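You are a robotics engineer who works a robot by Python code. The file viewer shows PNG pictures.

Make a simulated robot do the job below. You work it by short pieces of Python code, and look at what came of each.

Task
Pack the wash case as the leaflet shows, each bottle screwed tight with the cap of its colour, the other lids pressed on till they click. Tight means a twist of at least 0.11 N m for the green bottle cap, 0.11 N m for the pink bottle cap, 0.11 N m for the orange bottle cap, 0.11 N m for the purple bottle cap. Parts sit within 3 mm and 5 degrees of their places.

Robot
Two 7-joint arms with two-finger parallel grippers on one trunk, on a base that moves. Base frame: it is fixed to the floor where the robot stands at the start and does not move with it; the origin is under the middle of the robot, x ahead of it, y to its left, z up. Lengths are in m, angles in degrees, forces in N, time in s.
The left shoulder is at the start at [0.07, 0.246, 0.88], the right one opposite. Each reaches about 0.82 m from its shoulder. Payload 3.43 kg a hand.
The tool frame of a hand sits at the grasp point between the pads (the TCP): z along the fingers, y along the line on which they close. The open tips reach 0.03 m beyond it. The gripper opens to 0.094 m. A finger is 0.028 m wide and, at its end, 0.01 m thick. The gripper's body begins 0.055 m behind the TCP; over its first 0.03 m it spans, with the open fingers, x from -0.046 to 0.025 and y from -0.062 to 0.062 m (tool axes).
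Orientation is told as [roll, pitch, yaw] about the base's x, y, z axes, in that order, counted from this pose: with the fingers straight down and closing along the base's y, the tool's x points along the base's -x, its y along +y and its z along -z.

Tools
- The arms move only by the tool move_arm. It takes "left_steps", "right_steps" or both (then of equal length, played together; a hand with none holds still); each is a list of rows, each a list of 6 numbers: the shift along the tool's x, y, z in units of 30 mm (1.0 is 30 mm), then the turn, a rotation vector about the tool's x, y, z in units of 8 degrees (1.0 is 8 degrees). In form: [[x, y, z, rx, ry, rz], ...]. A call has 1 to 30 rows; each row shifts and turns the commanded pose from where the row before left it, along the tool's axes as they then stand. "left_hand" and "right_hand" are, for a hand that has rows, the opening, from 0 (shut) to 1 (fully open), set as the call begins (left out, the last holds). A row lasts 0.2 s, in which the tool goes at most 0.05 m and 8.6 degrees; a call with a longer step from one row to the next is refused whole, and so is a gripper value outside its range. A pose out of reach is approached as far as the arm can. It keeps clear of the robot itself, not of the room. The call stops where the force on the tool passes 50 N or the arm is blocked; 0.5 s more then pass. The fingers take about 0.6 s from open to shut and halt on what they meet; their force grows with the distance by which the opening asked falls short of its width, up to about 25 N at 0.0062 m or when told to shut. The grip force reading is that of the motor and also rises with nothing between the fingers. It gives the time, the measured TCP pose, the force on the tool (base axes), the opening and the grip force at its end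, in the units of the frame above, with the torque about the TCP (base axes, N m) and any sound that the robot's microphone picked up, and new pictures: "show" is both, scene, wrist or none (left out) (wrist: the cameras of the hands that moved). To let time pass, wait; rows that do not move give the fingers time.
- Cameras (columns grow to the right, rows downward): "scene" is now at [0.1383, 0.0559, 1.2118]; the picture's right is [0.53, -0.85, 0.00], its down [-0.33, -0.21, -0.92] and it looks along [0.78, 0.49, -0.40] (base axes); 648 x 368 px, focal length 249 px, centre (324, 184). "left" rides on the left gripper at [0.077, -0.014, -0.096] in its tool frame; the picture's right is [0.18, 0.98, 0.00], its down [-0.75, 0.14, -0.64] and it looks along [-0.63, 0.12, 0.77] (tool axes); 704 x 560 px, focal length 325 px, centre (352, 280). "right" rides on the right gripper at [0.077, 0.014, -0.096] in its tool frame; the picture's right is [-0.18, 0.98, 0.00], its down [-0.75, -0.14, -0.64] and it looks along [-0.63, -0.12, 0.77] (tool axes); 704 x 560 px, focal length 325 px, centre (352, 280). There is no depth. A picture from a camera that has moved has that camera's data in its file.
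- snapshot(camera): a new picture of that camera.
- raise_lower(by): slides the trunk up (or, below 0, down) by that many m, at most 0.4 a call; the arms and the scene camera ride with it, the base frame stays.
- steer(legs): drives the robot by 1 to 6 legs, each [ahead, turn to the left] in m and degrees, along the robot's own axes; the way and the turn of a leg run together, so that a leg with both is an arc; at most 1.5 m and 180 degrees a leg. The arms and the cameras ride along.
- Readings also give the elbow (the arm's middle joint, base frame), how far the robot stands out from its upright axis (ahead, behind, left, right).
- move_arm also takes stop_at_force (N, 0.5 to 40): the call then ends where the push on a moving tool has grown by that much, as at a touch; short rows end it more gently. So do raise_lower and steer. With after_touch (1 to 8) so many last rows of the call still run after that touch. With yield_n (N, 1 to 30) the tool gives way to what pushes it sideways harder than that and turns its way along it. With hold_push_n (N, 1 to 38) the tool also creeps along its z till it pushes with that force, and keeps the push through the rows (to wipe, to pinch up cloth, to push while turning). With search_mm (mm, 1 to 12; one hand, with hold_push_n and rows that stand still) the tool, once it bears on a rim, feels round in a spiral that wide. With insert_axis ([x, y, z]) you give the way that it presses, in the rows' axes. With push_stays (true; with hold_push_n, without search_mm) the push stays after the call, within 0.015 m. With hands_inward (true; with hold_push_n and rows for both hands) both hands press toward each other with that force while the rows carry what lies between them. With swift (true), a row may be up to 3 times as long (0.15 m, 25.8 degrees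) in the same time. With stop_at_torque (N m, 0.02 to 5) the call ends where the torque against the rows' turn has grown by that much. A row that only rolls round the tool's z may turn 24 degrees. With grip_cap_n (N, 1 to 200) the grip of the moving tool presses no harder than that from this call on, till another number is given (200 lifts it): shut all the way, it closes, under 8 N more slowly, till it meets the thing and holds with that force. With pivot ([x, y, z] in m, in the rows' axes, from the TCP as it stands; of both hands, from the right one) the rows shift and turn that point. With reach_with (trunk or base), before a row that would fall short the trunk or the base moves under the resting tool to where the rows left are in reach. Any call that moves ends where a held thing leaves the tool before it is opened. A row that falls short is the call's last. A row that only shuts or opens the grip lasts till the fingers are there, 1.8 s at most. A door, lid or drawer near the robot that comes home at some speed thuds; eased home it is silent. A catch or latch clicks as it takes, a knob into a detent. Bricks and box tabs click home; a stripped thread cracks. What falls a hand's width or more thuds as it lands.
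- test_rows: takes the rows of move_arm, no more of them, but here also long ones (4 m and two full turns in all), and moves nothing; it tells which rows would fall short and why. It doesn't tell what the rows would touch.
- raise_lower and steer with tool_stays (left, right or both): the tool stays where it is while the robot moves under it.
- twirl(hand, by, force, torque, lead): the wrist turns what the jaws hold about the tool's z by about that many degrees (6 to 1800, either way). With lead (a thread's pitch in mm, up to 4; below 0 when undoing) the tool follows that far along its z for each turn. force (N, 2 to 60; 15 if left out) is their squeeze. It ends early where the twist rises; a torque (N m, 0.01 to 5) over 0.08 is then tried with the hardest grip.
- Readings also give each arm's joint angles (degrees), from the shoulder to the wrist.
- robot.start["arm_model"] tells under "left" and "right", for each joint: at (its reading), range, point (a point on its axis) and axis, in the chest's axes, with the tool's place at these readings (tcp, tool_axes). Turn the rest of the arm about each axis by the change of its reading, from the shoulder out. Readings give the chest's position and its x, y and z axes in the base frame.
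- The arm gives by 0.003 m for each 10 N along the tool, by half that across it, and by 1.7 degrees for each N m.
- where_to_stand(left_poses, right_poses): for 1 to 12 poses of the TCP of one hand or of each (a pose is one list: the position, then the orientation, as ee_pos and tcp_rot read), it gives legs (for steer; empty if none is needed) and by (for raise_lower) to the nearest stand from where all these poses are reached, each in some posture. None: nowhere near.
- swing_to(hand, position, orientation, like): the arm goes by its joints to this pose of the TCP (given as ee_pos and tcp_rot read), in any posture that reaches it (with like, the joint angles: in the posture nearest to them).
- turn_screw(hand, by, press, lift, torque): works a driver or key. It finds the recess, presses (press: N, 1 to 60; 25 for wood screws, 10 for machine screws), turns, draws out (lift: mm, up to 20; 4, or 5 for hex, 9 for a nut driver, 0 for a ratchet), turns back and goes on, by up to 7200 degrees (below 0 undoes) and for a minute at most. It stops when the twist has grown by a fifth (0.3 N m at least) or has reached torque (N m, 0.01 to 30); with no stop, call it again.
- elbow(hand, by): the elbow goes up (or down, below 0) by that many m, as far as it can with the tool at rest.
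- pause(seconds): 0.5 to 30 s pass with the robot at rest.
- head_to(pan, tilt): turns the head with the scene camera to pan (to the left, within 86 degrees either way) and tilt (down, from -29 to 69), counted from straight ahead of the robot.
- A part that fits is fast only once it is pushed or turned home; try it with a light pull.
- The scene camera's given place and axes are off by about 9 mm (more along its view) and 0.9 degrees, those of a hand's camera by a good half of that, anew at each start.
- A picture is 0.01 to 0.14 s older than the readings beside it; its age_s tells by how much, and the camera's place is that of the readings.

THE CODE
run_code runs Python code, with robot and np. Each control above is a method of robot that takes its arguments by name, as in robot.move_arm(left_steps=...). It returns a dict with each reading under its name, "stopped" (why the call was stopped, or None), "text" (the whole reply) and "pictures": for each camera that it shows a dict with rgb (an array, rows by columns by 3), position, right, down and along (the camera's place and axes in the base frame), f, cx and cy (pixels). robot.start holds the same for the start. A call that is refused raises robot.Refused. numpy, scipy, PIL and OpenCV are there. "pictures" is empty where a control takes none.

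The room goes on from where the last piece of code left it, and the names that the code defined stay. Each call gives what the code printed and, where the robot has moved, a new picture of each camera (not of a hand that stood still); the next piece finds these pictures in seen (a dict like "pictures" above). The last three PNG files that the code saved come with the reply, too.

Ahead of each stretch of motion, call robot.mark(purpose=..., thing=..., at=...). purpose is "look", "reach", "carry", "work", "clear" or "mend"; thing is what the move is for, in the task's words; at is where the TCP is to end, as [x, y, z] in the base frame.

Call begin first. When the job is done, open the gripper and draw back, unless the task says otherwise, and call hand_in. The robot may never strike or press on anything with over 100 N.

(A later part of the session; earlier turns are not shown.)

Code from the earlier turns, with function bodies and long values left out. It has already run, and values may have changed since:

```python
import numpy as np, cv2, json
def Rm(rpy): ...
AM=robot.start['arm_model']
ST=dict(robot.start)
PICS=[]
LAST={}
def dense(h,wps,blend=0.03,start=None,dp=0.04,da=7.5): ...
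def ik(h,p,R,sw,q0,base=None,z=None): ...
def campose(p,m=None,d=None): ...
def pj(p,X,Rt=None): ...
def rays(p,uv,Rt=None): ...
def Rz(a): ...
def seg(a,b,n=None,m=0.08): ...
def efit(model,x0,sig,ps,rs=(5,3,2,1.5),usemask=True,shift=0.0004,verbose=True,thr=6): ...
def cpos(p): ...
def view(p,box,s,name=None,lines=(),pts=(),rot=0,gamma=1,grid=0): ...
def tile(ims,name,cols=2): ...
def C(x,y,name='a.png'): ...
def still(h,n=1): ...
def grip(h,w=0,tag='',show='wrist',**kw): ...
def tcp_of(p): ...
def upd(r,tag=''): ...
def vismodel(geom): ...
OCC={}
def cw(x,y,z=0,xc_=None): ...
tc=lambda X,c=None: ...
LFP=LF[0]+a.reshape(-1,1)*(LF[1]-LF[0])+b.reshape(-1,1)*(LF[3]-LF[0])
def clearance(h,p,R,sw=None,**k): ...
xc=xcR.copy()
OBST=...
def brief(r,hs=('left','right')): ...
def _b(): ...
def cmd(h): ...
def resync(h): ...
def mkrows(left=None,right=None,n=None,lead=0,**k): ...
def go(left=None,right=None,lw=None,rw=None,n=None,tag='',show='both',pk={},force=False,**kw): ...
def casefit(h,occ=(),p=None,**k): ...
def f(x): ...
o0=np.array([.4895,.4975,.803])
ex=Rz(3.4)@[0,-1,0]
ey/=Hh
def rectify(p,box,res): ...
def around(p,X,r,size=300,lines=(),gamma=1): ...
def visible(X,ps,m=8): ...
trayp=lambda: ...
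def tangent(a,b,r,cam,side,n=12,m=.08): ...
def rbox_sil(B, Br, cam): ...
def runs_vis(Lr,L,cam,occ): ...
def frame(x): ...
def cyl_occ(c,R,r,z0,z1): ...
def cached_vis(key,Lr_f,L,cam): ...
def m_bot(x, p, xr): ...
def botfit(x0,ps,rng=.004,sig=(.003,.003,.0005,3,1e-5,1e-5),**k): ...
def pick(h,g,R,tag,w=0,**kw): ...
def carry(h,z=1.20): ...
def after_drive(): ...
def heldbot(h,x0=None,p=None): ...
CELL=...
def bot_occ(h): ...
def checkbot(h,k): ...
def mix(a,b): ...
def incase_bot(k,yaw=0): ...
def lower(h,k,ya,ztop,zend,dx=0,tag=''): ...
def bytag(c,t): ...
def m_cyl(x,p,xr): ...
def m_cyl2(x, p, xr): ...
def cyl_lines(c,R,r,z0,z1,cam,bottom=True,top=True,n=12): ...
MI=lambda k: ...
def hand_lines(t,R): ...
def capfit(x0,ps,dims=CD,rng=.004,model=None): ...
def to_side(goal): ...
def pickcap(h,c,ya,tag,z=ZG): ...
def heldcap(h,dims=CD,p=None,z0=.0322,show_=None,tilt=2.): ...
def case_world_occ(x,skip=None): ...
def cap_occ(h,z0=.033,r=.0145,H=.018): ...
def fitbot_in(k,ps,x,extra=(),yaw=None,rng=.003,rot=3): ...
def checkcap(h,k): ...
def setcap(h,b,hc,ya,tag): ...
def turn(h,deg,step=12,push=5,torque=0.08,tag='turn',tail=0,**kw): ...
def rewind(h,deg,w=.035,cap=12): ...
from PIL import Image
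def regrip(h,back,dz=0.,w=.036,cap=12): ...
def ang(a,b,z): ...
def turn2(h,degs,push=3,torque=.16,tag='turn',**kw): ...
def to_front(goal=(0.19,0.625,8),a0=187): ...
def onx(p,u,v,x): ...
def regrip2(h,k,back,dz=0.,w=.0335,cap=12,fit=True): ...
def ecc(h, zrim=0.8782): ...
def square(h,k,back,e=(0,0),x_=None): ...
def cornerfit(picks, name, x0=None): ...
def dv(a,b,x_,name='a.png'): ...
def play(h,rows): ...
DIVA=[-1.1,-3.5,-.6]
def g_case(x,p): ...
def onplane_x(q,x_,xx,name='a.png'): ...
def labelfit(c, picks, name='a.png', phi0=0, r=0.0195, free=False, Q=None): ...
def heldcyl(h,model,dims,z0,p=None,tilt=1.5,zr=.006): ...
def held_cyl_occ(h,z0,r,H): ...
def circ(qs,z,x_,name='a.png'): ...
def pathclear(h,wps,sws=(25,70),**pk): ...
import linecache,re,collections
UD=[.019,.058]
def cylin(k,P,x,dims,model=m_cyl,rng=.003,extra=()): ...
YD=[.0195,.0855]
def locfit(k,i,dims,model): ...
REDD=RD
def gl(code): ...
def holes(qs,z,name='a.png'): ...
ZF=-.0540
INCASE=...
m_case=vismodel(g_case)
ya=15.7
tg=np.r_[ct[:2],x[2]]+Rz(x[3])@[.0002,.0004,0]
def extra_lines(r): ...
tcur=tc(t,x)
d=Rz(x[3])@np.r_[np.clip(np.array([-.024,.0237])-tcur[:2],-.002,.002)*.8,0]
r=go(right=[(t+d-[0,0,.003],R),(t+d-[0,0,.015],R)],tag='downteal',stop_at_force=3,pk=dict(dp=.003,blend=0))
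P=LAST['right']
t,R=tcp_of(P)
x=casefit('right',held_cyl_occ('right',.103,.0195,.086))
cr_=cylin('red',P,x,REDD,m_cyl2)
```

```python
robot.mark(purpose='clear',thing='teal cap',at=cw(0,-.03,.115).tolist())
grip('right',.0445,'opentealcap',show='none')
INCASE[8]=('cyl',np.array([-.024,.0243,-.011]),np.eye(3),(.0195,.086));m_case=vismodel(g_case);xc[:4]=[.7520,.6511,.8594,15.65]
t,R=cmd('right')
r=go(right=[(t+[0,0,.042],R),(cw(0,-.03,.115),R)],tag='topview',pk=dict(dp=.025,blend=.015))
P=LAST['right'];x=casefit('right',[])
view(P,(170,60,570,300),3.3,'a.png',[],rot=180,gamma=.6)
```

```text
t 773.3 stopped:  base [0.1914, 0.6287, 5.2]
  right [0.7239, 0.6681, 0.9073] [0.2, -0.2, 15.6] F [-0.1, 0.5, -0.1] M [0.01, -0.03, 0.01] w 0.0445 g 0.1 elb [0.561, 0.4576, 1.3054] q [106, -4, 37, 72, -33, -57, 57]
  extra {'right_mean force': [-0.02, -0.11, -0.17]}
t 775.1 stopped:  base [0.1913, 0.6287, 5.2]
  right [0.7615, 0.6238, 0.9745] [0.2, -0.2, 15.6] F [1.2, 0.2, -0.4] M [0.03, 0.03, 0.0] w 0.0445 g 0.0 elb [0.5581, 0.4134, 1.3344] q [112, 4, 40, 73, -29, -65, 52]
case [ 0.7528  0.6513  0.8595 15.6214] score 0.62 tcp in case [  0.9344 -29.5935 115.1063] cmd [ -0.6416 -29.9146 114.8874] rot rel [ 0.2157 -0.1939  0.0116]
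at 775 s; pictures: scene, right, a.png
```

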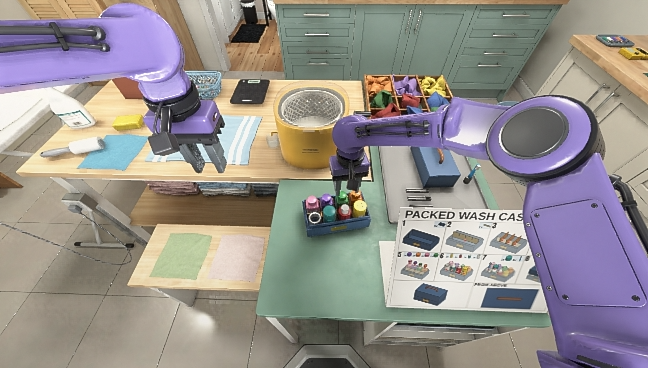

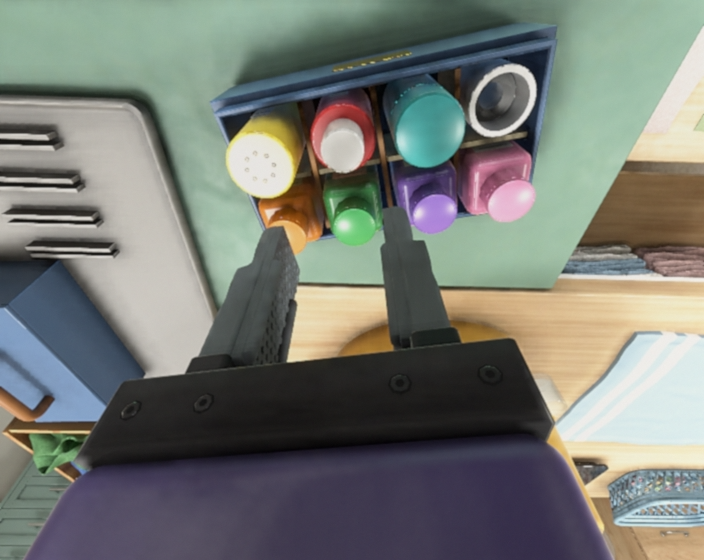

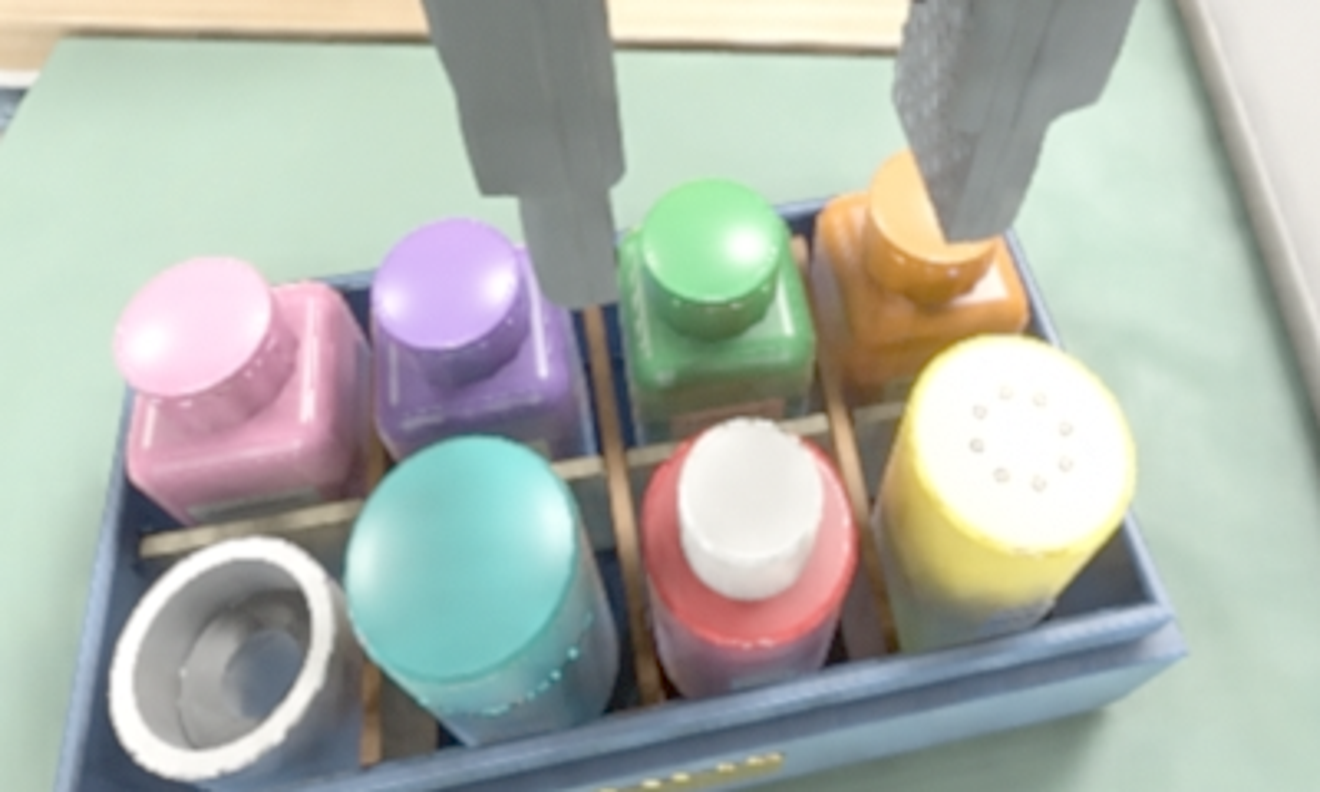

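```python
dv((592,310),(654,700),x);dv((800,245),(878,610),x);dv((378,430),(370,760),x)
cr_=cylin('red',P,x,REDD,m_cyl2);cy_=cylin('yellow',P,x,YD);cu=cylin('tube',P,x,UD);ct=cylin('teal',P,x,[.0193,.0845])
caps={}
for k in('pink','purple','green','orange'):
    OCC[P['id']]=[];c=capfit(np.r_[cw(*CELL[k],.0195,x),0,0,0],[P],rng=.003);caps[k]=c;print(k,'cap rel cell',(tc(c[:3],x)-[*CELL[k],0])*1e3)
n_=Rz(x[3])@[-1,0,0];u_=Rz(x[3])@[0,1,0];o_=np.r_[cr_[:2],x[2]+ZF]+n_*.0194
box=np.array([o_+u_*s*.006+[0,0,z] for s,z in((-1,.046),(1,.046),(1,.025),(-1,.025),(-1,.046))])
tile([view(P,(305,78,380,120),9,None,[],rot=180,gamma=.6),view(P,(305,78,380,120),9,None,[pj(P,box)],rot=180,gamma=.6)],'b.png')
view(P,(200,30,560,260),3.6,'a.png',[pj(P,l) for c in list(caps.values())+[cy_,cu,ct] for l in m_cyl(c,P,c)]+[pj(P,l) for l in m_cyl2(cr_,P,cr_)+m_case(x,P,x)],rot=180,gamma=.8)
```

```text
ends [35.1  0.6] [-44.2  -2.2] angle 2.0
ends [ 42.9 -49.8] [-37.2 -46.1] angle -2.7
ends [15.6 47.9] [-44.2  48.1] angle -0.2
cyl [0.7354 0.6225 0.8064] score 0.45
red rel cell mm [-0.6061  1.2578  0.8131]
cyl [0.7492 0.5765 0.8061] score 0.63
yellow rel cell mm [0.3799 0.9465 0.5951]
cyl [0.71   0.7135 0.8057] score 0.67
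tube rel cell mm [-0.4808 -0.5711  0.1494]
cyl [0.723  0.6687 0.8049] score 0.64
teal rel cell mm [-0.0116  1.0694 -0.5967]
cyl [0.756  0.7258 0.8787] score 0.73
pink cap rel cell [-0.8565 -1.0542 19.1298]
cyl [0.7689 0.6819 0.8784] score 0.48
purple cap rel cell [-0.2516  1.4802 18.8086]
cyl [0.7828 0.6336 0.8781] score 0.69
green cap rel cell [ 0.1069 -0.8223 18.5937]
cyl [0.7948 0.5893 0.8786] score 0.38
orange cap rel cell [-0.2924  0.9686 19.0236]
at 775 s; pictures: b.png, a.png
```

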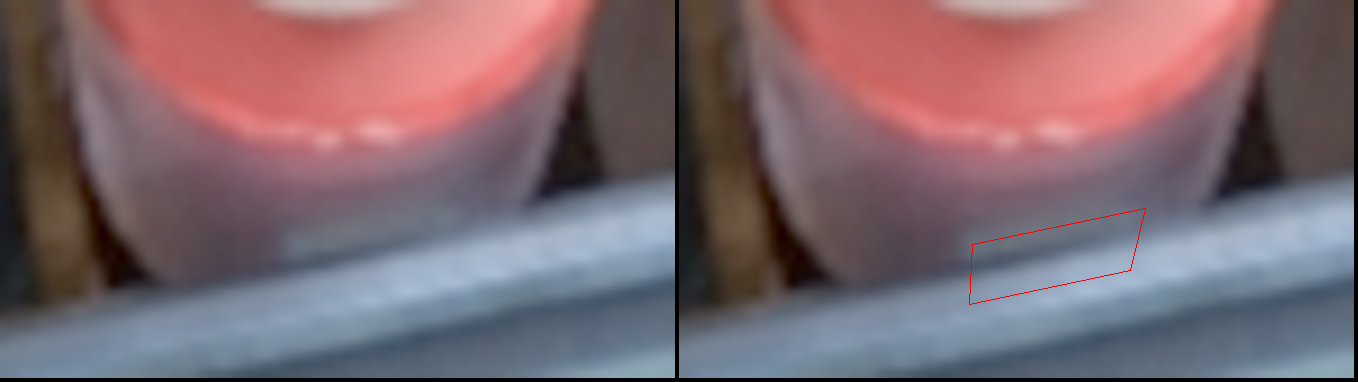

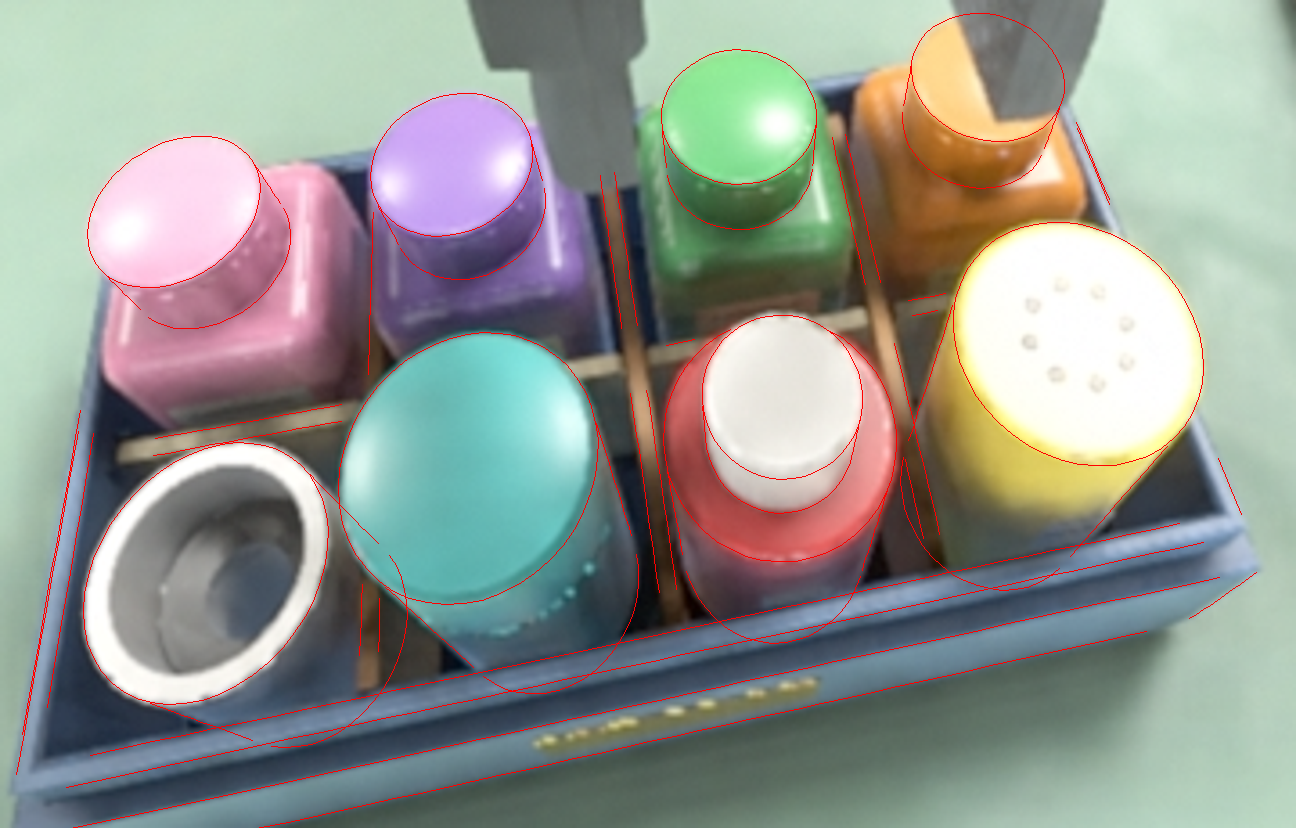

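```python
P7=[p for p in PICS if p['cam']=='right' and p.get('tag')=='stand' and p['base'][0]<.3 and abs(p['base'][2])<10]
print([(p['id'],p['base']) for p in P7])
# leaflet plane from its top edge and foot
A=np.array([.639,.505,1.065]);B=np.array([.663,.078,1.065]);lo=LFP[LFP[:,2]<.82];print(lo.min(0),lo.max(0))
p=PICS[241] if PICS[241]['cam']=='right' else P7[-2]
for q in P7: print(q['id'],end=' ')
view(P7[-2],(60,30,220,150),7,'a.png',rot=180)
```

```text
[(111, [0.1885, 0.6216, 8.4]), (140, [0.1865, 0.6325, 7.4]), (148, [0.185, 0.6309, -4.6]), (177, [0.1916, 0.6312, 3.9]), (242, [0.183, 0.6387, -0.2]), (338, [0.1913, 0.6287, 5.2])]
[0.492 0.072 0.8  ] [0.5209 0.4943 0.8138]
111 140 148 177 242 338
at 775 s; pictures: a.png
```

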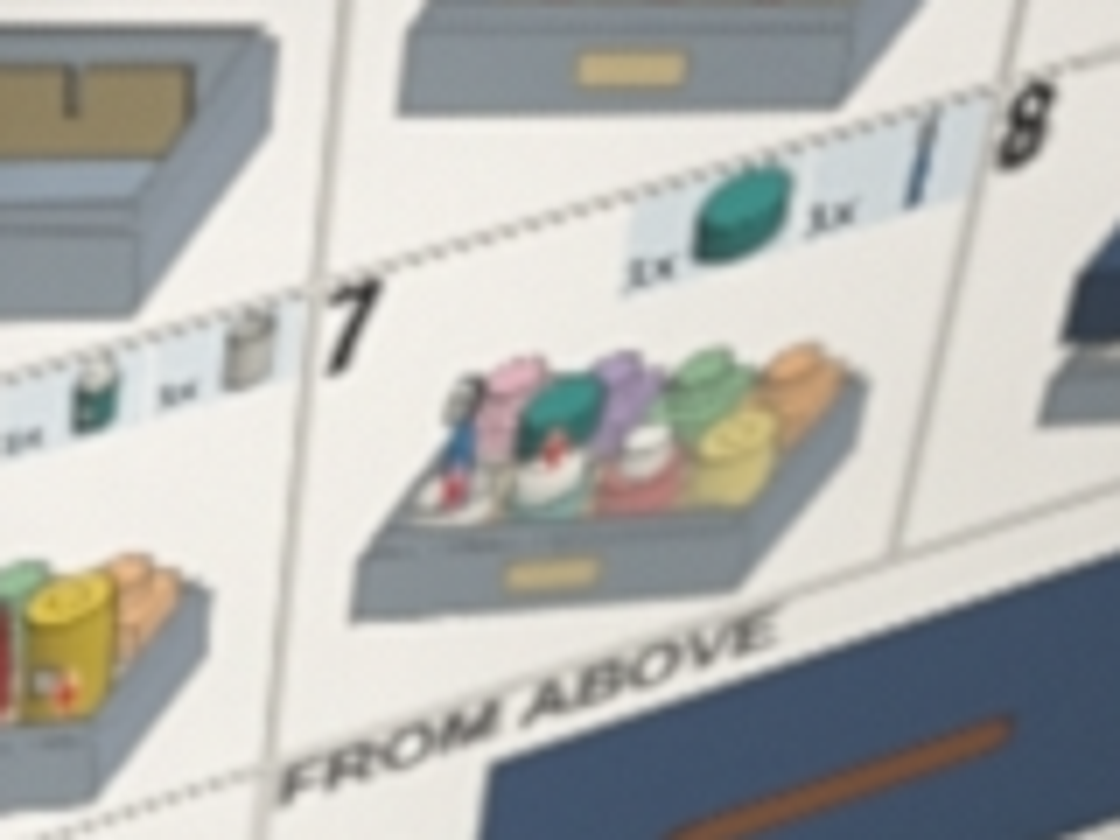

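```python
import cv2
p0=P7[-2];o,d=rays(p0,[220-465/7,150-420/7]);nrm=np.cross(ex,ey);Xb=o+d*((o0-o)@nrm)/(d@nrm);a_,b_=(Xb-o0)@ex,(Xb-o0)@ey;print(Xb,a_,b_)
cands=[]
for p in PICS:
    try:
        u,v=pj(p,Xb);H_,W_=p['rgb'].shape[:2];dd=cpos(p)-Xb;dep=-(dd@campose(p)[0][:,2]);cs=abs(dd@nrm)/np.linalg.norm(dd)
        if dep>0 and 15<u<W_-15 and 15<v<H_-15 and dd[0]<.1 and (dd@nrm)*((cpos(p0)-Xb)@nrm)>0: cands.append((dep/p['f']/np.sqrt(cs),p['id']))
    except Exception as e: pass
cands.sort();print([(round(a*1e3,2),i,PICS[i]['cam']) for a,i in cands[:14]])
box=(a_-.02,b_-.03,a_+.07,b_+.02);res=.00012
ims=[rectify(PICS[i],box,res) for _,i in cands[:12]]
tile([Image.fromarray(im).resize((430,240)) for im in ims],'a.png',3)
```

```text
[0.5747 0.2624 0.9276] 0.23974228978908702 0.14340955176952563
[(np.float64(1.2), 1, 'right'), (np.float64(1.33), 39, 'right'), (np.float64(1.33), 35, 'right'), (np.float64(1.33), 42, 'right'), (np.float64(1.34), 90, 'right'), (np.float64(1.34), 221, 'right'), (np.float64(1.35), 82, 'right'), (np.float64(1.35), 75, 'right'), (np.float64(1.35), 2, 'left'), (np.float64(1.37), 177, 'right'), (np.float64(1.37), 191, 'right'), (np.float64(1.37), 242, 'right'), (np.float64(1.43), 111, 'right'), (np.float64(1.43), 140, 'right')]
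at 775 s; pictures: a.png
```

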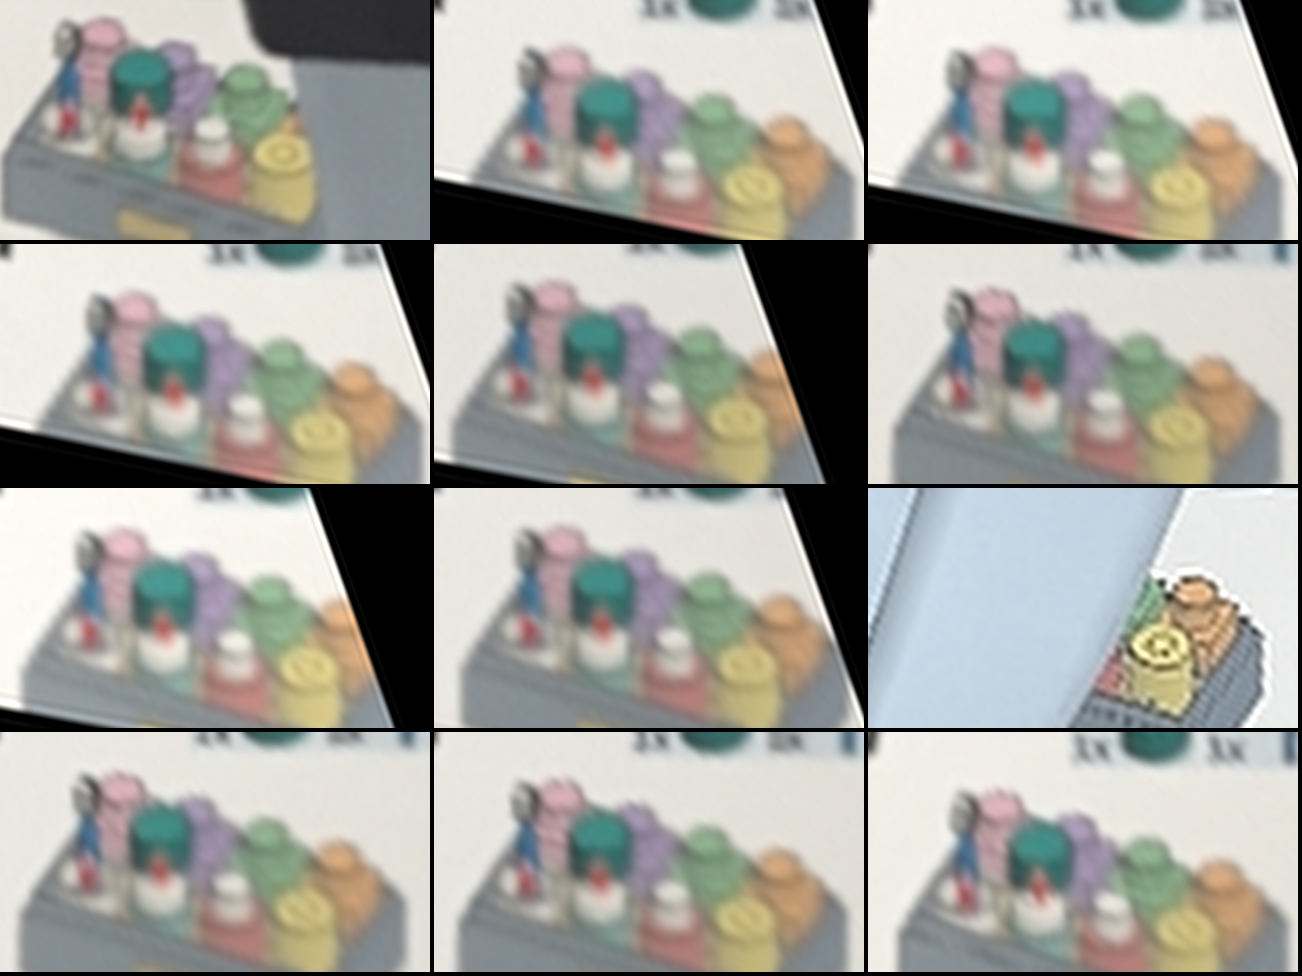

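```python
X=np.array([.943,.176,.892]);ps=visible(X,[p for p in PICS if p['cam']!='scene' and p['id']>=90]);out=[]
for p in ps:
    if all(np.linalg.norm(cpos(p)-cpos(q))>.03 for q in out): out.append(p)
for p in out[:8]:
    d=cpos(p)-X;print(p['id'],p['cam'],p.get('tag'),'az',round(np.degrees(np.arctan2(d[1],d[0]))),'el',round(np.degrees(np.arcsin(d[2]/np.linalg.norm(d)))),'dist',round(np.linalg.norm(d),2))
tile([around(p,X,.022,430,gamma=1.2) for p in out[:6]],'a.png',3)
tile([around(p,[.945,.176,.85],.055,430,gamma=.9) for p in out[:6]],'b.png',3);TBP=out[:6]
```

```text
286 right gripteal az -105 el 61 dist 0.12
135 right griporange az -40 el 40 dist 0.16
284 right preteal az -105 el 69 dist 0.17
322 right gripry az -20 el 27 dist 0.24
133 right preorange az -40 el 52 dist 0.2
318 right prery az -20 el 37 dist 0.27
292 right pretube az 149 el 38 dist 0.24
93 left side az -178 el 78 dist 0.38
at 775 s; pictures: a.png, b.png
```

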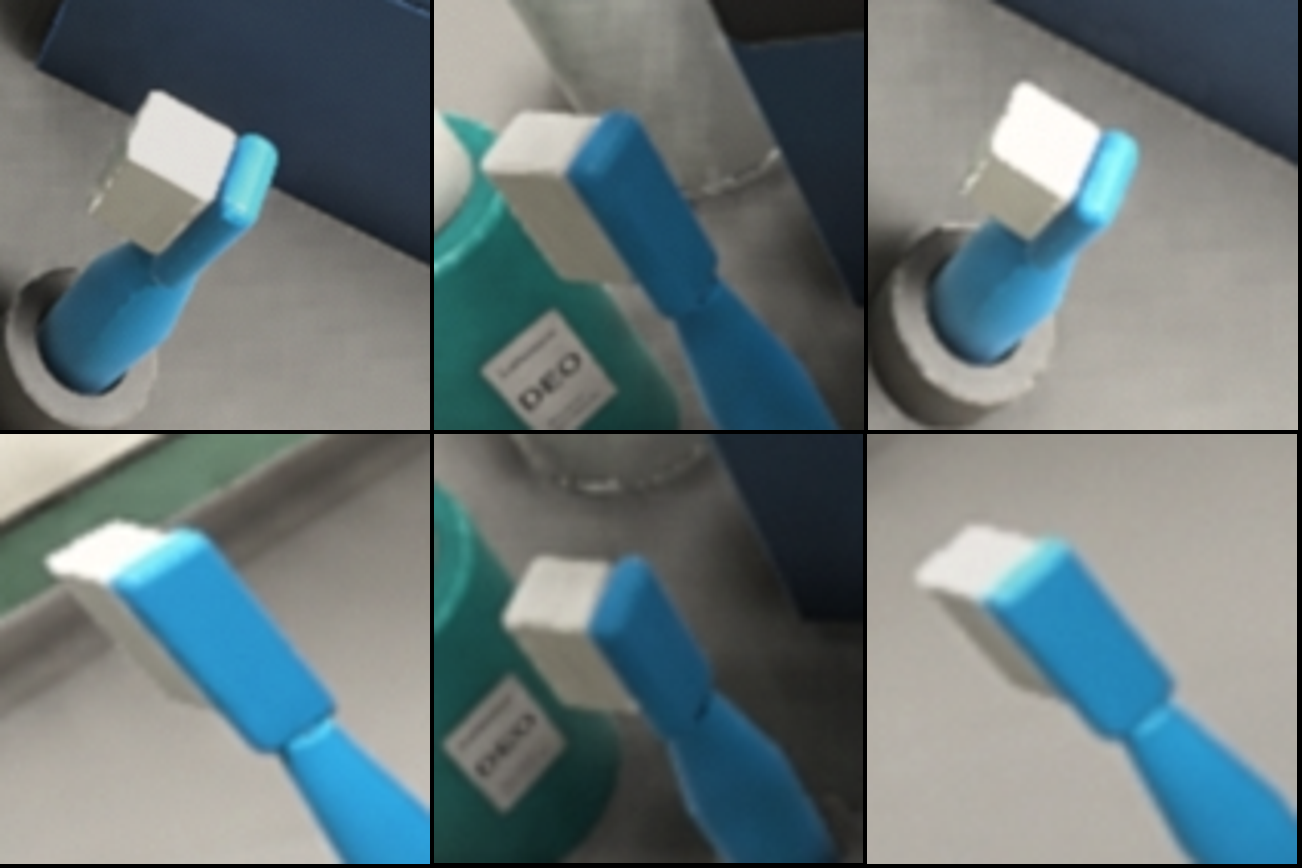

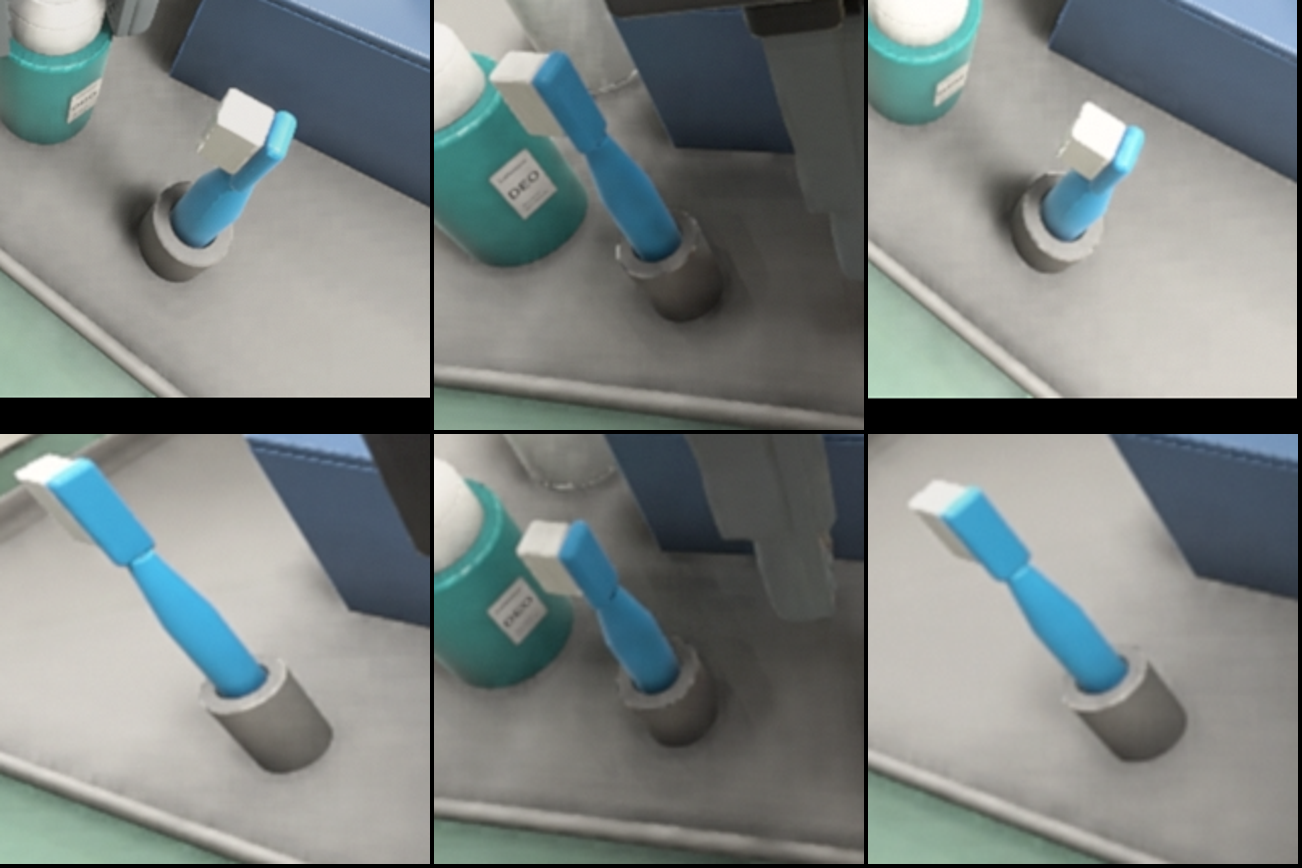

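```python
def T3(qs,name='a.png'):
    A=np.zeros((3,3));b=np.zeros(3);L=[]
    for q in qs:
        p,u,v=C(*q,name);o,d=rays(p,[u,v]);d=d/np.linalg.norm(d);M=np.eye(3)-np.outer(d,d);A+=M;b+=M@o;L.append((o,M))
    X=np.linalg.solve(A,b);return X,np.round([np.linalg.norm(M@(X-o))*1e3 for o,M in L],1)
A_=T3([(157,89),(520,112),(1023,81),(117,520),(540,556),(970,525)]);B_=T3([(126,153),(483,167),(990,150),(47,568),(503,622),(917,580)]);C_=T3([(208,202),(566,175),(1068,199),(108,586),(588,632),(983,600)])
N_=T3([(308,733),(695,298),(1148,720),(690,718),(178,270)]);TOP=T3([(252,170),(600,145),(1110,168),(160,555),(620,592),(1028,568)])
for n_,v_ in zip('ABCNT',(A_,B_,C_,N_,TOP)): print(n_,v_)
print('bristle direction',np.degrees(np.arctan2(*(B_[0]-C_[0])[[1,0]])),np.degrees(np.arctan2(*(A_[0]-B_[0])[[1,0]]))+90)
for p in TBP: OCC[p['id']]=[]
x0=np.r_[.945,.176,.8055,0,0,0,.0115,.025,.0068,.028]
hb=efit(m_cyl2,x0,[.002,.002,.0005,1e-5,1e-5,1e-5,.001,.004,.001,1e-5],TBP,rs=(4,3,2,1.5),shift=.0008,verbose=False);print(hb)
tile([around(p,[.945,.176,.84],.04,430,[pj(p,l) for l in m_cyl2(hb,p,hb)],gamma=.9) for p in TBP],'b.png',3)
p=bytag('right','pretube');p=p[-1] if isinstance(p,list) else p
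tile([around(p,np.r_[.8682,.2653,.85],.025,600,gamma=1.1),around(P,np.r_[cu[:2],.85],.025,600,gamma=.7)],'c.png')
```

```text
A (array([0.9319, 0.1797, 0.9017]), array([0.2, 0.6, 0.6, 0.9, 1. , 0.9]))
B (array([0.9323, 0.1719, 0.9011]), array([0.3, 0.1, 0.4, 0.5, 0.6, 0.5]))
C (array([0.9408, 0.1725, 0.9008]), array([0.4, 0.2, 0.6, 0.3, 0.9, 0.5]))
N (array([0.9439, 0.1755, 0.8791]), array([1.7, 0.6, 0.7, 1.1, 1. ]))
T (array([0.9426, 0.1771, 0.9018]), array([0.3, 0.9, 0.7, 0.7, 0.9, 0.5]))
bristle direction -176.10704963332603 182.9437685737423
[0.9429 0.1767 0.8059 0.     0.     0.     0.011  0.023  0.0061 0.028 ]
at 775 s; pictures: b.png, c.png
```

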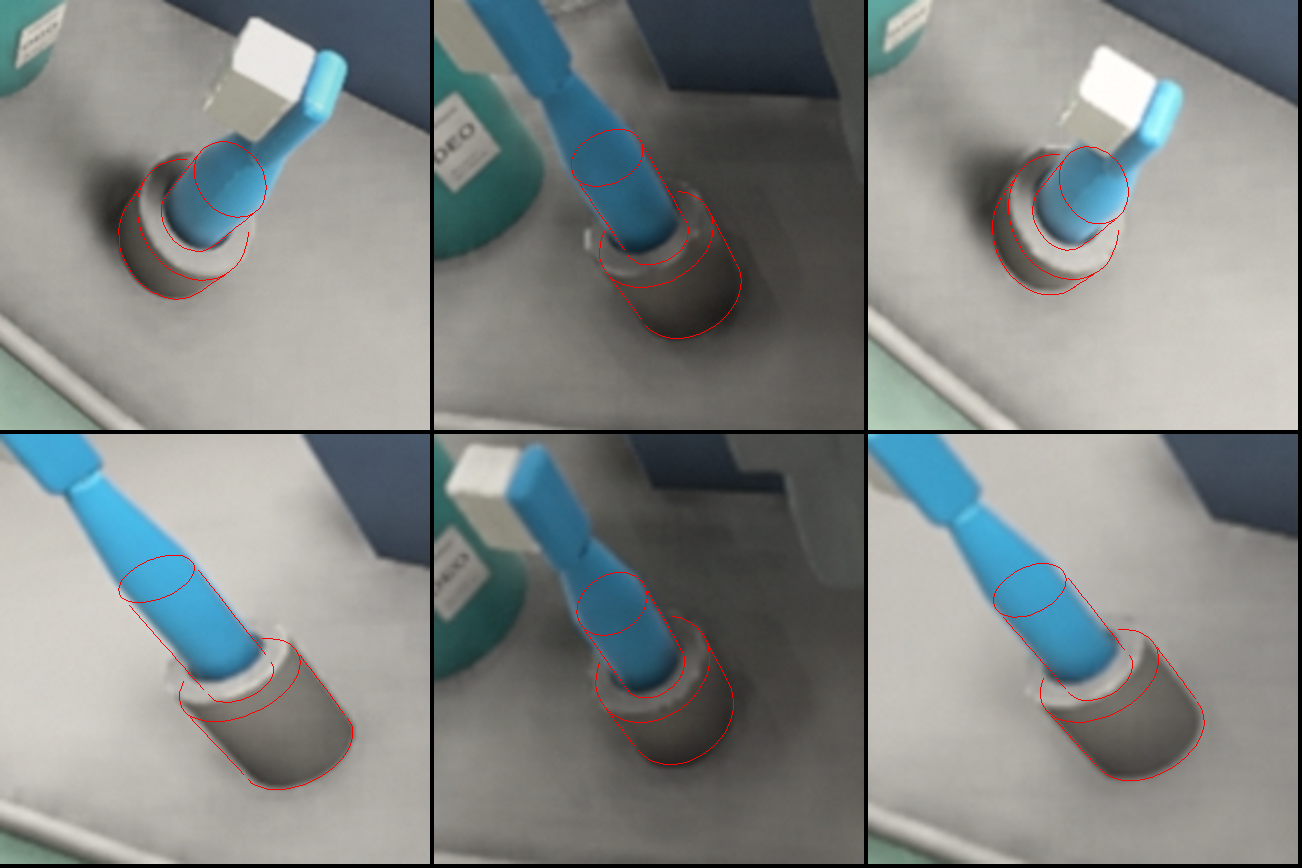

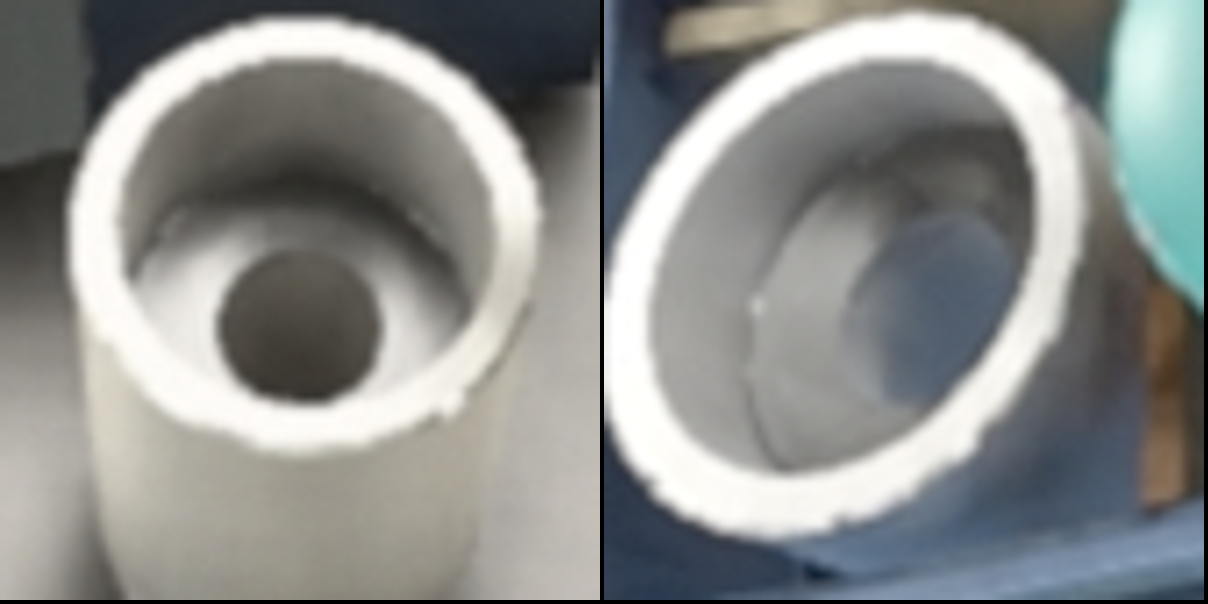

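```python
TB=np.array([.943,.1765,.9025]);print(np.array(AM['right']['range']))
tgts=[('brush',np.r_[TB[:2],.90],3.5),('brushup',np.r_[TB[:2],.99],3.5),('lid',np.r_[1.009,.297,.91],6.9),('lidup',np.r_[1.009,.297,1.0],6.9),('tube',cw(-.024,.072,.045),15.7),('case',cw(0,0,.095),105.7),('case2',cw(0,0,.095),-74.3)]
for base in((.165,.33,85),(.165,.36,72),(.165,.42,65),(.165,.30,75)):
    print(base,np.linalg.norm(OBST-base[:2],axis=1).min().round(3))
    for nm,p_,y_ in tgts:
        c=min([clearance('right',p_,[0,0,y_],sw=sw,base=base) for sw in(25,45)],key=lambda c:c[0]);print('   ',nm,c[0],c[1],c[2],c[3],c[4])
```

```text
[[ -66.  170.]
 [ -23.  147.]
 [-147.  147.]
 [   2.  144.]
 [-164.  164.]
 [-164.  164.]
 [-172.  172.]]
(0.165, 0.33, 85) 0.321
    brush 0.139 upper 25 [ 170.   81. -114.   56.   59.  -62.  -25.] 3.07
    brushup 0.161 cam 25 [ 170.   68. -115.   63.   58.  -69.  -23.] 2.97
    lid 0.108 upper 45 [170.  87. -88.  31.  28. -73.   5.] 2.75
    lidup 0.166 upper 25 [170.  72. -93.  45.  35. -76.   2.] 1.94
    tube 0.127 fore 45 [136.  64.   2.  94. -54. -54.  89.] 0.0
    case 0.109 cam 25 [156.  50. -29. 101. -31. -43. -25.] 0.0
    case2 0.105 hand 25 [156.  50. -29. 101. -31. -43. 155.] 0.0
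(0.165, 0.36, 72) 0.326
    brush 0.156 fore 25 [170.  74. -85.  59.  21. -55. -10.] 1.53
    brushup 0.161 cam 25 [170.  61. -88.  67.  27. -62. -10.] 1.68
    lid 0.105 upper 45 [170.  89. -40.  37. -24. -75.  22.] 0.29
    lidup 0.164 upper 45 [170.  73. -55.  45.  -5. -78.  20.] 1.15
    tube 0.122 fore 45 [117.  51.  23.  89. -51. -55.  89.] 0.0
    case 0.109 cam 25 [139.  42.  -8.  97. -29. -45. -24.] 0.0
    case2 0.105 hand 25 [139.  42.  -8.  97. -29. -45. 156.] 0.0
(0.165, 0.42, 65) 0.315
    brush 0.144 fore 25 [170.  77. -76.  53.  11. -59.  -6.] 1.08
    brushup 0.161 cam 25 [170.  63. -80.  61.  19. -64.  -7.] 1.33
    lid 0.101 upper 45 [170.  91. -29.  40. -37. -76.  23.] 0.72
    lidup 0.153 upper 45 [170.  78. -39.  43. -19. -83.  23.] 0.33
    tube 0.127 fore 45 [118.  48.  23.  94. -54. -54.  90.] 0.0
    case 0.109 cam 25 [139.  39.  -6. 101. -32. -43. -25.] 0.0
    case2 0.105 hand 25 [139.  39.  -6. 101. -32. -43. 155.] 0.0
(0.165, 0.3, 75) 0.32
    brush 0.163 fore 25 [170.  71. -82.  64.  17. -51.  -5.] 1.41
    brushup 0.161 cam 25 [170.  58. -86.  72.  23. -59.  -6.] 1.57
    lid 0.109 upper 45 [170.  88. -39.  39. -27. -74.  27.] 0.18
    lidup 0.166 upper 45 [170.  73. -52.  47.  -7. -78.  25.] 1.02
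    tube 0.112 fore 45 [110.  47.  29.  78. -45. -59.  87.] 0.0
    case 0.109 cam 25 [133.  41.  -3.  88. -24. -50. -22.] 0.0
    case2 0.105 hand 25 [133.  41.  -3.  88. -24. -50. 158.] 0.0
at 775 s; pictures: none, as the robot has not moved
```

```python
print(ST['robot x, y, heading'], ST['right_ee_pos'], ST['chest position'])
def clr2(h,p,R,sw,base,z=None):
    R=Rm(R) if np.ndim(R)==1 else R;p=np.array(p);best=None
    for q0 in([107,69,34,48,-34,-78,0],[125,20,20,80,-30,-50,40],[95,60,10,35,-10,-70,0]):
        q,e,pts=ik(h,p,R,sw,np.array(q0,float),base=base,z=z)
        if best is None or e<best[1]-1e-3: best=(q,e,pts)
    q,e,pts=best
    S=[(x_,.065,'upper') for x_ in seg(pts[1],pts[3],8,0)]+[(x_,.05,'fore') for x_ in seg(pts[3],pts[5],12,0)]+[(pts[5],.075,'wrist')]+[(p+R@[-.01,y_,z_],.045,'hand') for y_ in(-.04,0,.04) for z_ in(-.08,-.12)]+[(p+R@[.085,0,-.105],.04,'cam')]
    d=[np.linalg.norm(LFP-x_,axis=1).min()-r_ for x_,r_,_ in S];i=int(np.argmin(d));return round(float(d[i]),3),S[i][2],sw,np.round(q).astype(int).tolist(),round(float(e),2)
for base in((.168,.34,58),(.168,.30,58),(.168,.32,62),(.168,.38,56)):
    print(base,np.linalg.norm(OBST-base[:2],axis=1).min().round(3))
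    for nm,p_,y_ in tgts[:6]: print('   ',nm,*[clr2('right',p_,[0,0,y_],sw,base) for sw in(25,45)])
```

```text
[0.1913, 0.6287, 5.2] [0.7615, 0.6238, 0.9745] [0.1912, 0.6293, 1.2474]
(0.168, 0.34, 58) 0.32
    brush (0.148, 'fore', 25, [154, 73, -38, 65, -19, -55, 18], 0.0) (0.128, 'fore', 45, [12, 99, 121, 65, -39, -64, 30], 0.0)
    brushup (0.161, 'cam', 25, [170, 62, -51, 72, -14, -62, 20], 0.05) (0.161, 'cam', 45, [170, 62, -51, 71, -14, -64, 21], 1.02)
    lid (0.11, 'upper', 25, [97, 63, 18, 35, -8, -73, 24], 0.0) (0.1, 'upper', 45, [89, 68, 45, 35, -28, -77, 30], 0.0)
    lidup (0.165, 'upper', 25, [126, 61, -7, 46, -6, -77, 27], 0.0) (0.152, 'upper', 45, [125, 69, 13, 46, -25, -83, 35], 0.0)
    tube (0.115, 'fore', 25, [107, 16, 20, 66, -19, -55, 72], 0.0) (0.1, 'fore', 45, [101, 26, 39, 66, -40, -64, 84], 0.0)
    case (0.109, 'cam', 25, [120, 25, 14, 79, -20, -55, -23], 0.0) (0.109, 'cam', 45, [114, 37, 32, 79, -40, -65, -9], 0.0)
(0.168, 0.3, 58) 0.317
    brush (0.152, 'fore', 25, [146, 70, -29, 67, -20, -54, 23], 0.0) (0.133, 'fore', 45, [170, 80, -37, 67, -40, -63, 34], 0.03)
    brushup (0.161, 'cam', 25, [165, 60, -44, 74, -15, -62, 25], 0.0) (0.161, 'cam', 45, [170, 64, -44, 73, -22, -65, 29], 0.7)
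    lid (0.104, 'upper', 25, [93, 58, 22, 32, -7, -74, 27], 0.0) (0.095, 'upper', 45, [86, 63, 47, 32, -27, -78, 33], 0.0)
    lidup (0.161, 'upper', 25, [121, 58, -1, 44, -5, -78, 31], 0.0) (0.149, 'upper', 45, [118, 66, 20, 44, -24, -84, 39], 0.0)
    tube (0.097, 'fore', 25, [100, 11, 23, 51, -13, -63, 72], 0.0) (0.083, 'fore', 45, [95, 18, 42, 51, -34, -69, 82], 0.0)
    case (0.109, 'cam', 25, [114, 21, 18, 68, -16, -60, -22], 0.0) (0.109, 'cam', 45, [108, 31, 36, 68, -36, -69, -10], 0.0)
(0.168, 0.32, 62) 0.318
    brush (0.151, 'fore', 25, [168, 73, -53, 67, -20, -54, 19], 0.0) (0.131, 'fore', 45, [34, 102, 99, 67, -40, -63, 30], 0.0)
    brushup (0.161, 'cam', 25, [170, 59, -59, 73, -6, -60, 15], 0.4) (0.161, 'cam', 45, [26, 113, 111, 73, -34, -71, 33], 0.0)
    lid (0.117, 'upper', 25, [102, 67, 13, 38, -9, -71, 24], 0.0) (0.105, 'upper', 45, [92, 73, 41, 38, -29, -75, 31], 0.0)
    lidup (0.168, 'upper', 25, [133, 64, -14, 48, -6, -76, 28], 0.0) (0.155, 'upper', 45, [136, 72, 2, 48, -25, -82, 36], 0.0)
    tube (0.115, 'fore', 25, [107, 19, 19, 66, -19, -55, 73], 0.0) (0.1, 'fore', 45, [101, 29, 38, 66, -40, -64, 85], 0.0)
    case (0.109, 'cam', 25, [121, 28, 12, 79, -20, -54, -22], 0.0) (0.109, 'cam', 45, [115, 40, 30, 79, -40, -65, -8], 0.0)
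(0.168, 0.38, 56) 0.32
    brush (0.142, 'fore', 25, [153, 74, -37, 61, -17, -57, 14], 0.0) (0.123, 'fore', 45, [13, 98, 120, 61, -38, -65, 25], 0.0)
    brushup (0.161, 'cam', 25, [170, 63, -52, 68, -13, -64, 16], 0.04) (0.161, 'cam', 45, [170, 64, -51, 67, -13, -65, 17], 1.02)
    lid (0.107, 'upper', 25, [95, 64, 20, 33, -7, -74, 21], 0.0) (0.097, 'upper', 45, [87, 69, 46, 33, -27, -78, 26], 0.0)
    lidup (0.163, 'upper', 25, [126, 62, -7, 44, -5, -78, 24], 0.0) (0.151, 'upper', 45, [125, 70, 13, 44, -24, -83, 32], 0.0)
    tube (0.126, 'fore', 25, [111, 18, 19, 75, -23, -50, 72], 0.0) (0.108, 'fore', 45, [105, 29, 37, 75, -43, -60, 85], 0.0)
    case (0.109, 'cam', 25, [124, 26, 12, 85, -23, -51, -24], 0.0) (0.109, 'cam', 45, [118, 40, 29, 85, -43, -62, -9], 0.0)
at 775 s; pictures: none, as the robot has not moved
```

```python
for hd_,tl in((33,14),(36,12),(36,15),(40,12)):
    base=(.1913,.6287,hd_);print(base,'lean',tl)
    for nm,p_,y_ in tgts[:6]: print('   ',nm,*[clr2('right',p_-Rm([0,-tl,y_])@[0,0,.012]+[0,0,-.012],[0,-tl,y_],sw,base) for sw in(20,45)])
```

```text
(0.1913, 0.6287, 33) lean 14
    brush (0.09, 'fore', 20, [102, 69, 8, 40, -1, -52, -17], 0.0) (0.074, 'fore', 45, [89, 77, 44, 40, -30, -57, -6], 0.0)
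    brushup (0.133, 'cam', 20, [137, 64, -23, 51, 0, -56, -13], 0.0) (0.133, 'cam', 45, [146, 75, -9, 51, -28, -62, 0], 0.0)
    lid (0.092, 'upper', 20, [90, 54, 20, 28, 0, -59, -6], 0.0) (0.081, 'upper', 45, [83, 60, 49, 28, -27, -62, 2], 0.0)
    lidup (0.166, 'upper', 20, [117, 54, -1, 42, -1, -61, -2], 0.0) (0.15, 'upper', 45, [113, 64, 25, 42, -28, -66, 8], 0.0)
    tube (0.128, 'wrist', 20, [125, 11, 15, 112, -83, -25, 108], 0.0) (0.118, 'fore', 45, [116, 31, 30, 112, -90, -48, 110], 0.0)
    case (0.097, 'hand', 20, [135, 26, 2, 107, -4, -30, -72], 0.0) (0.097, 'hand', 45, [131, 47, 18, 107, -44, -43, -38], 0.0)
(0.1913, 0.6287, 36) lean 12
    brush (0.091, 'fore', 20, [102, 73, 8, 37, -1, -56, -16], 0.0) (0.076, 'fore', 45, [85, 80, 48, 37, -29, -60, -7], 0.0)
    brushup (0.137, 'cam', 20, [142, 67, -29, 49, 0, -60, -13], 0.0) (0.137, 'cam', 45, [157, 77, -20, 49, -27, -66, -1], 0.0)
    lid (0.091, 'upper', 20, [89, 58, 20, 27, 0, -62, -5], 0.0) (0.081, 'upper', 45, [82, 63, 51, 27, -27, -65, 1], 0.0)
    lidup (0.164, 'upper', 20, [119, 58, -4, 41, 0, -64, -2], 0.0) (0.149, 'upper', 45, [116, 67, 21, 41, -27, -69, 8], 0.0)
    tube (0.131, 'wrist', 20, [126, 14, 12, 113, -80, -25, 104], 0.0) (0.122, 'fore', 45, [118, 35, 27, 113, -88, -47, 108], 0.0)
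    case (0.1, 'hand', 20, [138, 28, -1, 109, -10, -29, -67], 0.0) (0.1, 'hand', 45, [135, 49, 13, 109, -47, -43, -35], 0.0)
(0.1913, 0.6287, 36) lean 15
    brush (0.094, 'fore', 20, [111, 73, -1, 43, -1, -50, -20], 0.0) (0.076, 'fore', 45, [97, 83, 36, 43, -30, -54, -8], 0.0)
    brushup (0.131, 'cam', 20, [147, 67, -34, 53, 0, -54, -16], 0.0) (0.131, 'cam', 45, [168, 77, -32, 53, -29, -60, -2], 0.0)
    lid (0.111, 'upper', 20, [97, 60, 13, 36, -2, -53, -8], 0.0) (0.095, 'upper', 45, [88, 67, 45, 36, -30, -58, 2], 0.0)
    lidup (0.175, 'upper', 20, [125, 58, -9, 47, -2, -57, -4], 0.0) (0.159, 'upper', 45, [123, 68, 14, 47, -29, -63, 8], 0.0)
    tube (0.127, 'wrist', 20, [127, 14, 12, 115, -92, -25, 116], 0.0) (0.119, 'fore', 45, [118, 35, 27, 115, -94, -48, 114], 0.0)
    case (0.095, 'hand', 20, [138, 29, -3, 109, -3, -29, -75], 0.0) (0.095, 'hand', 45, [136, 51, 12, 109, -44, -41, -40], 0.0)
(0.1913, 0.6287, 40) lean 12
    brush (0.094, 'fore', 20, [110, 78, -1, 39, 0, -56, -18], 0.0) (0.079, 'fore', 45, [83, 86, 50, 39, -29, -60, -8], 0.0)
    brushup (0.137, 'cam', 20, [155, 70, -43, 50, 0, -60, -15], 0.0) (0.137, 'cam', 45, [170, 76, -42, 48, -18, -64, -6], 0.46)
    lid (0.106, 'upper', 20, [96, 65, 14, 33, -1, -59, -7], 0.0) (0.092, 'upper', 45, [85, 71, 48, 33, -29, -63, 1], 0.0)
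    lidup (0.169, 'upper', 20, [128, 62, -14, 45, -1, -62, -4], 0.0) (0.154, 'upper', 45, [129, 72, 8, 45, -27, -68, 7], 0.0)
    tube (0.131, 'wrist', 20, [128, 18, 8, 117, -87, -24, 110], 0.0) (0.124, 'fore', 45, [122, 40, 23, 117, -91, -47, 111], 0.0)
    case (0.1, 'hand', 20, [142, 31, -7, 113, -11, -28, -68], 0.0) (0.1, 'hand', 45, [143, 53, 4, 113, -49, -42, -34], 0.0)
at 775 s; pictures: none, as the robot has not moved
```

```python
DIVA[:]=[-2.3,1.8,-.2];m_case=vismodel(g_case);xc[:4]=[.7522,.6512,.8595,15.63]
TL=14;Rb=Rm([0,-TL,3.5]);Gb=np.r_[TB[:2],.891]-Rb@[0,0,.010];hv=Gb+[0,0,.05]
robot.mark(purpose='reach',thing='toothbrush',at=hv.tolist())
r=upd(robot.steer(legs=[[0,30.]],tool_stays='right'),'turnleft2');brief(r);assert not r['stopped']
resync('left');resync('right');after_drive()
Rr=[(np.r_[.86,.50,1.02],[0,-4,12]),(np.r_[.915,.30,1.02],[0,-11,6]),(hv+[0,.01,.035],Rb),(hv,Rb)]
X_,sl_,L_,_=dense('right',Rr,start=cmd('right'));b_=ST['robot x, y, heading']
print([clr2('right',X_[i],sl_(L_*i/800*.99999).as_matrix(),35,b_)[:2] for i in range(0,801,100)])
print(robot.test_rows(**mkrows(None,Rr+[(Gb,Rb)]))['text'])
print(robot.test_rows(**mkrows(None,[(np.r_[.9,.42,1.02],[0,-10,8]),(np.r_[1.004,.297,.99],[0,-TL,6.9]),(np.r_[1.004,.297,.908],)]))['text'])
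```

```text
t 780.1 stopped:  base [0.1902, 0.6276, 34.8]
  left [0.4335, 1.0677, 1.211] [0.1, -0.1, 35.2] F [0.4, -0.3, 0.2] M [0.0, 0.01, 0.0] w 0.0308 g 0.1 elb [0.1048, 1.0591, 1.4678] q [161, 35, 30, 109, -15, -88, 63]
  right [0.7609, 0.6222, 0.9732] [0.1, -0.1, 15.9] F [1.1, 0.2, 0.4] M [0.0, 0.0, 0.0] w 0.0445 g 0.0 elb [0.6328, 0.42, 1.4003] q [139, 38, 8, 110, -44, -49, 60]
[(0.066, 'cam'), (0.054, 'cam'), (0.08, 'cam'), (0.102, 'cam'), (0.11, 'cam'), (0.119, 'cam'), (0.126, 'cam'), (0.131, 'cam'), (0.12, 'fore')]
every row is in reach
every row is in reach
at 780 s; pictures: scene, left
```

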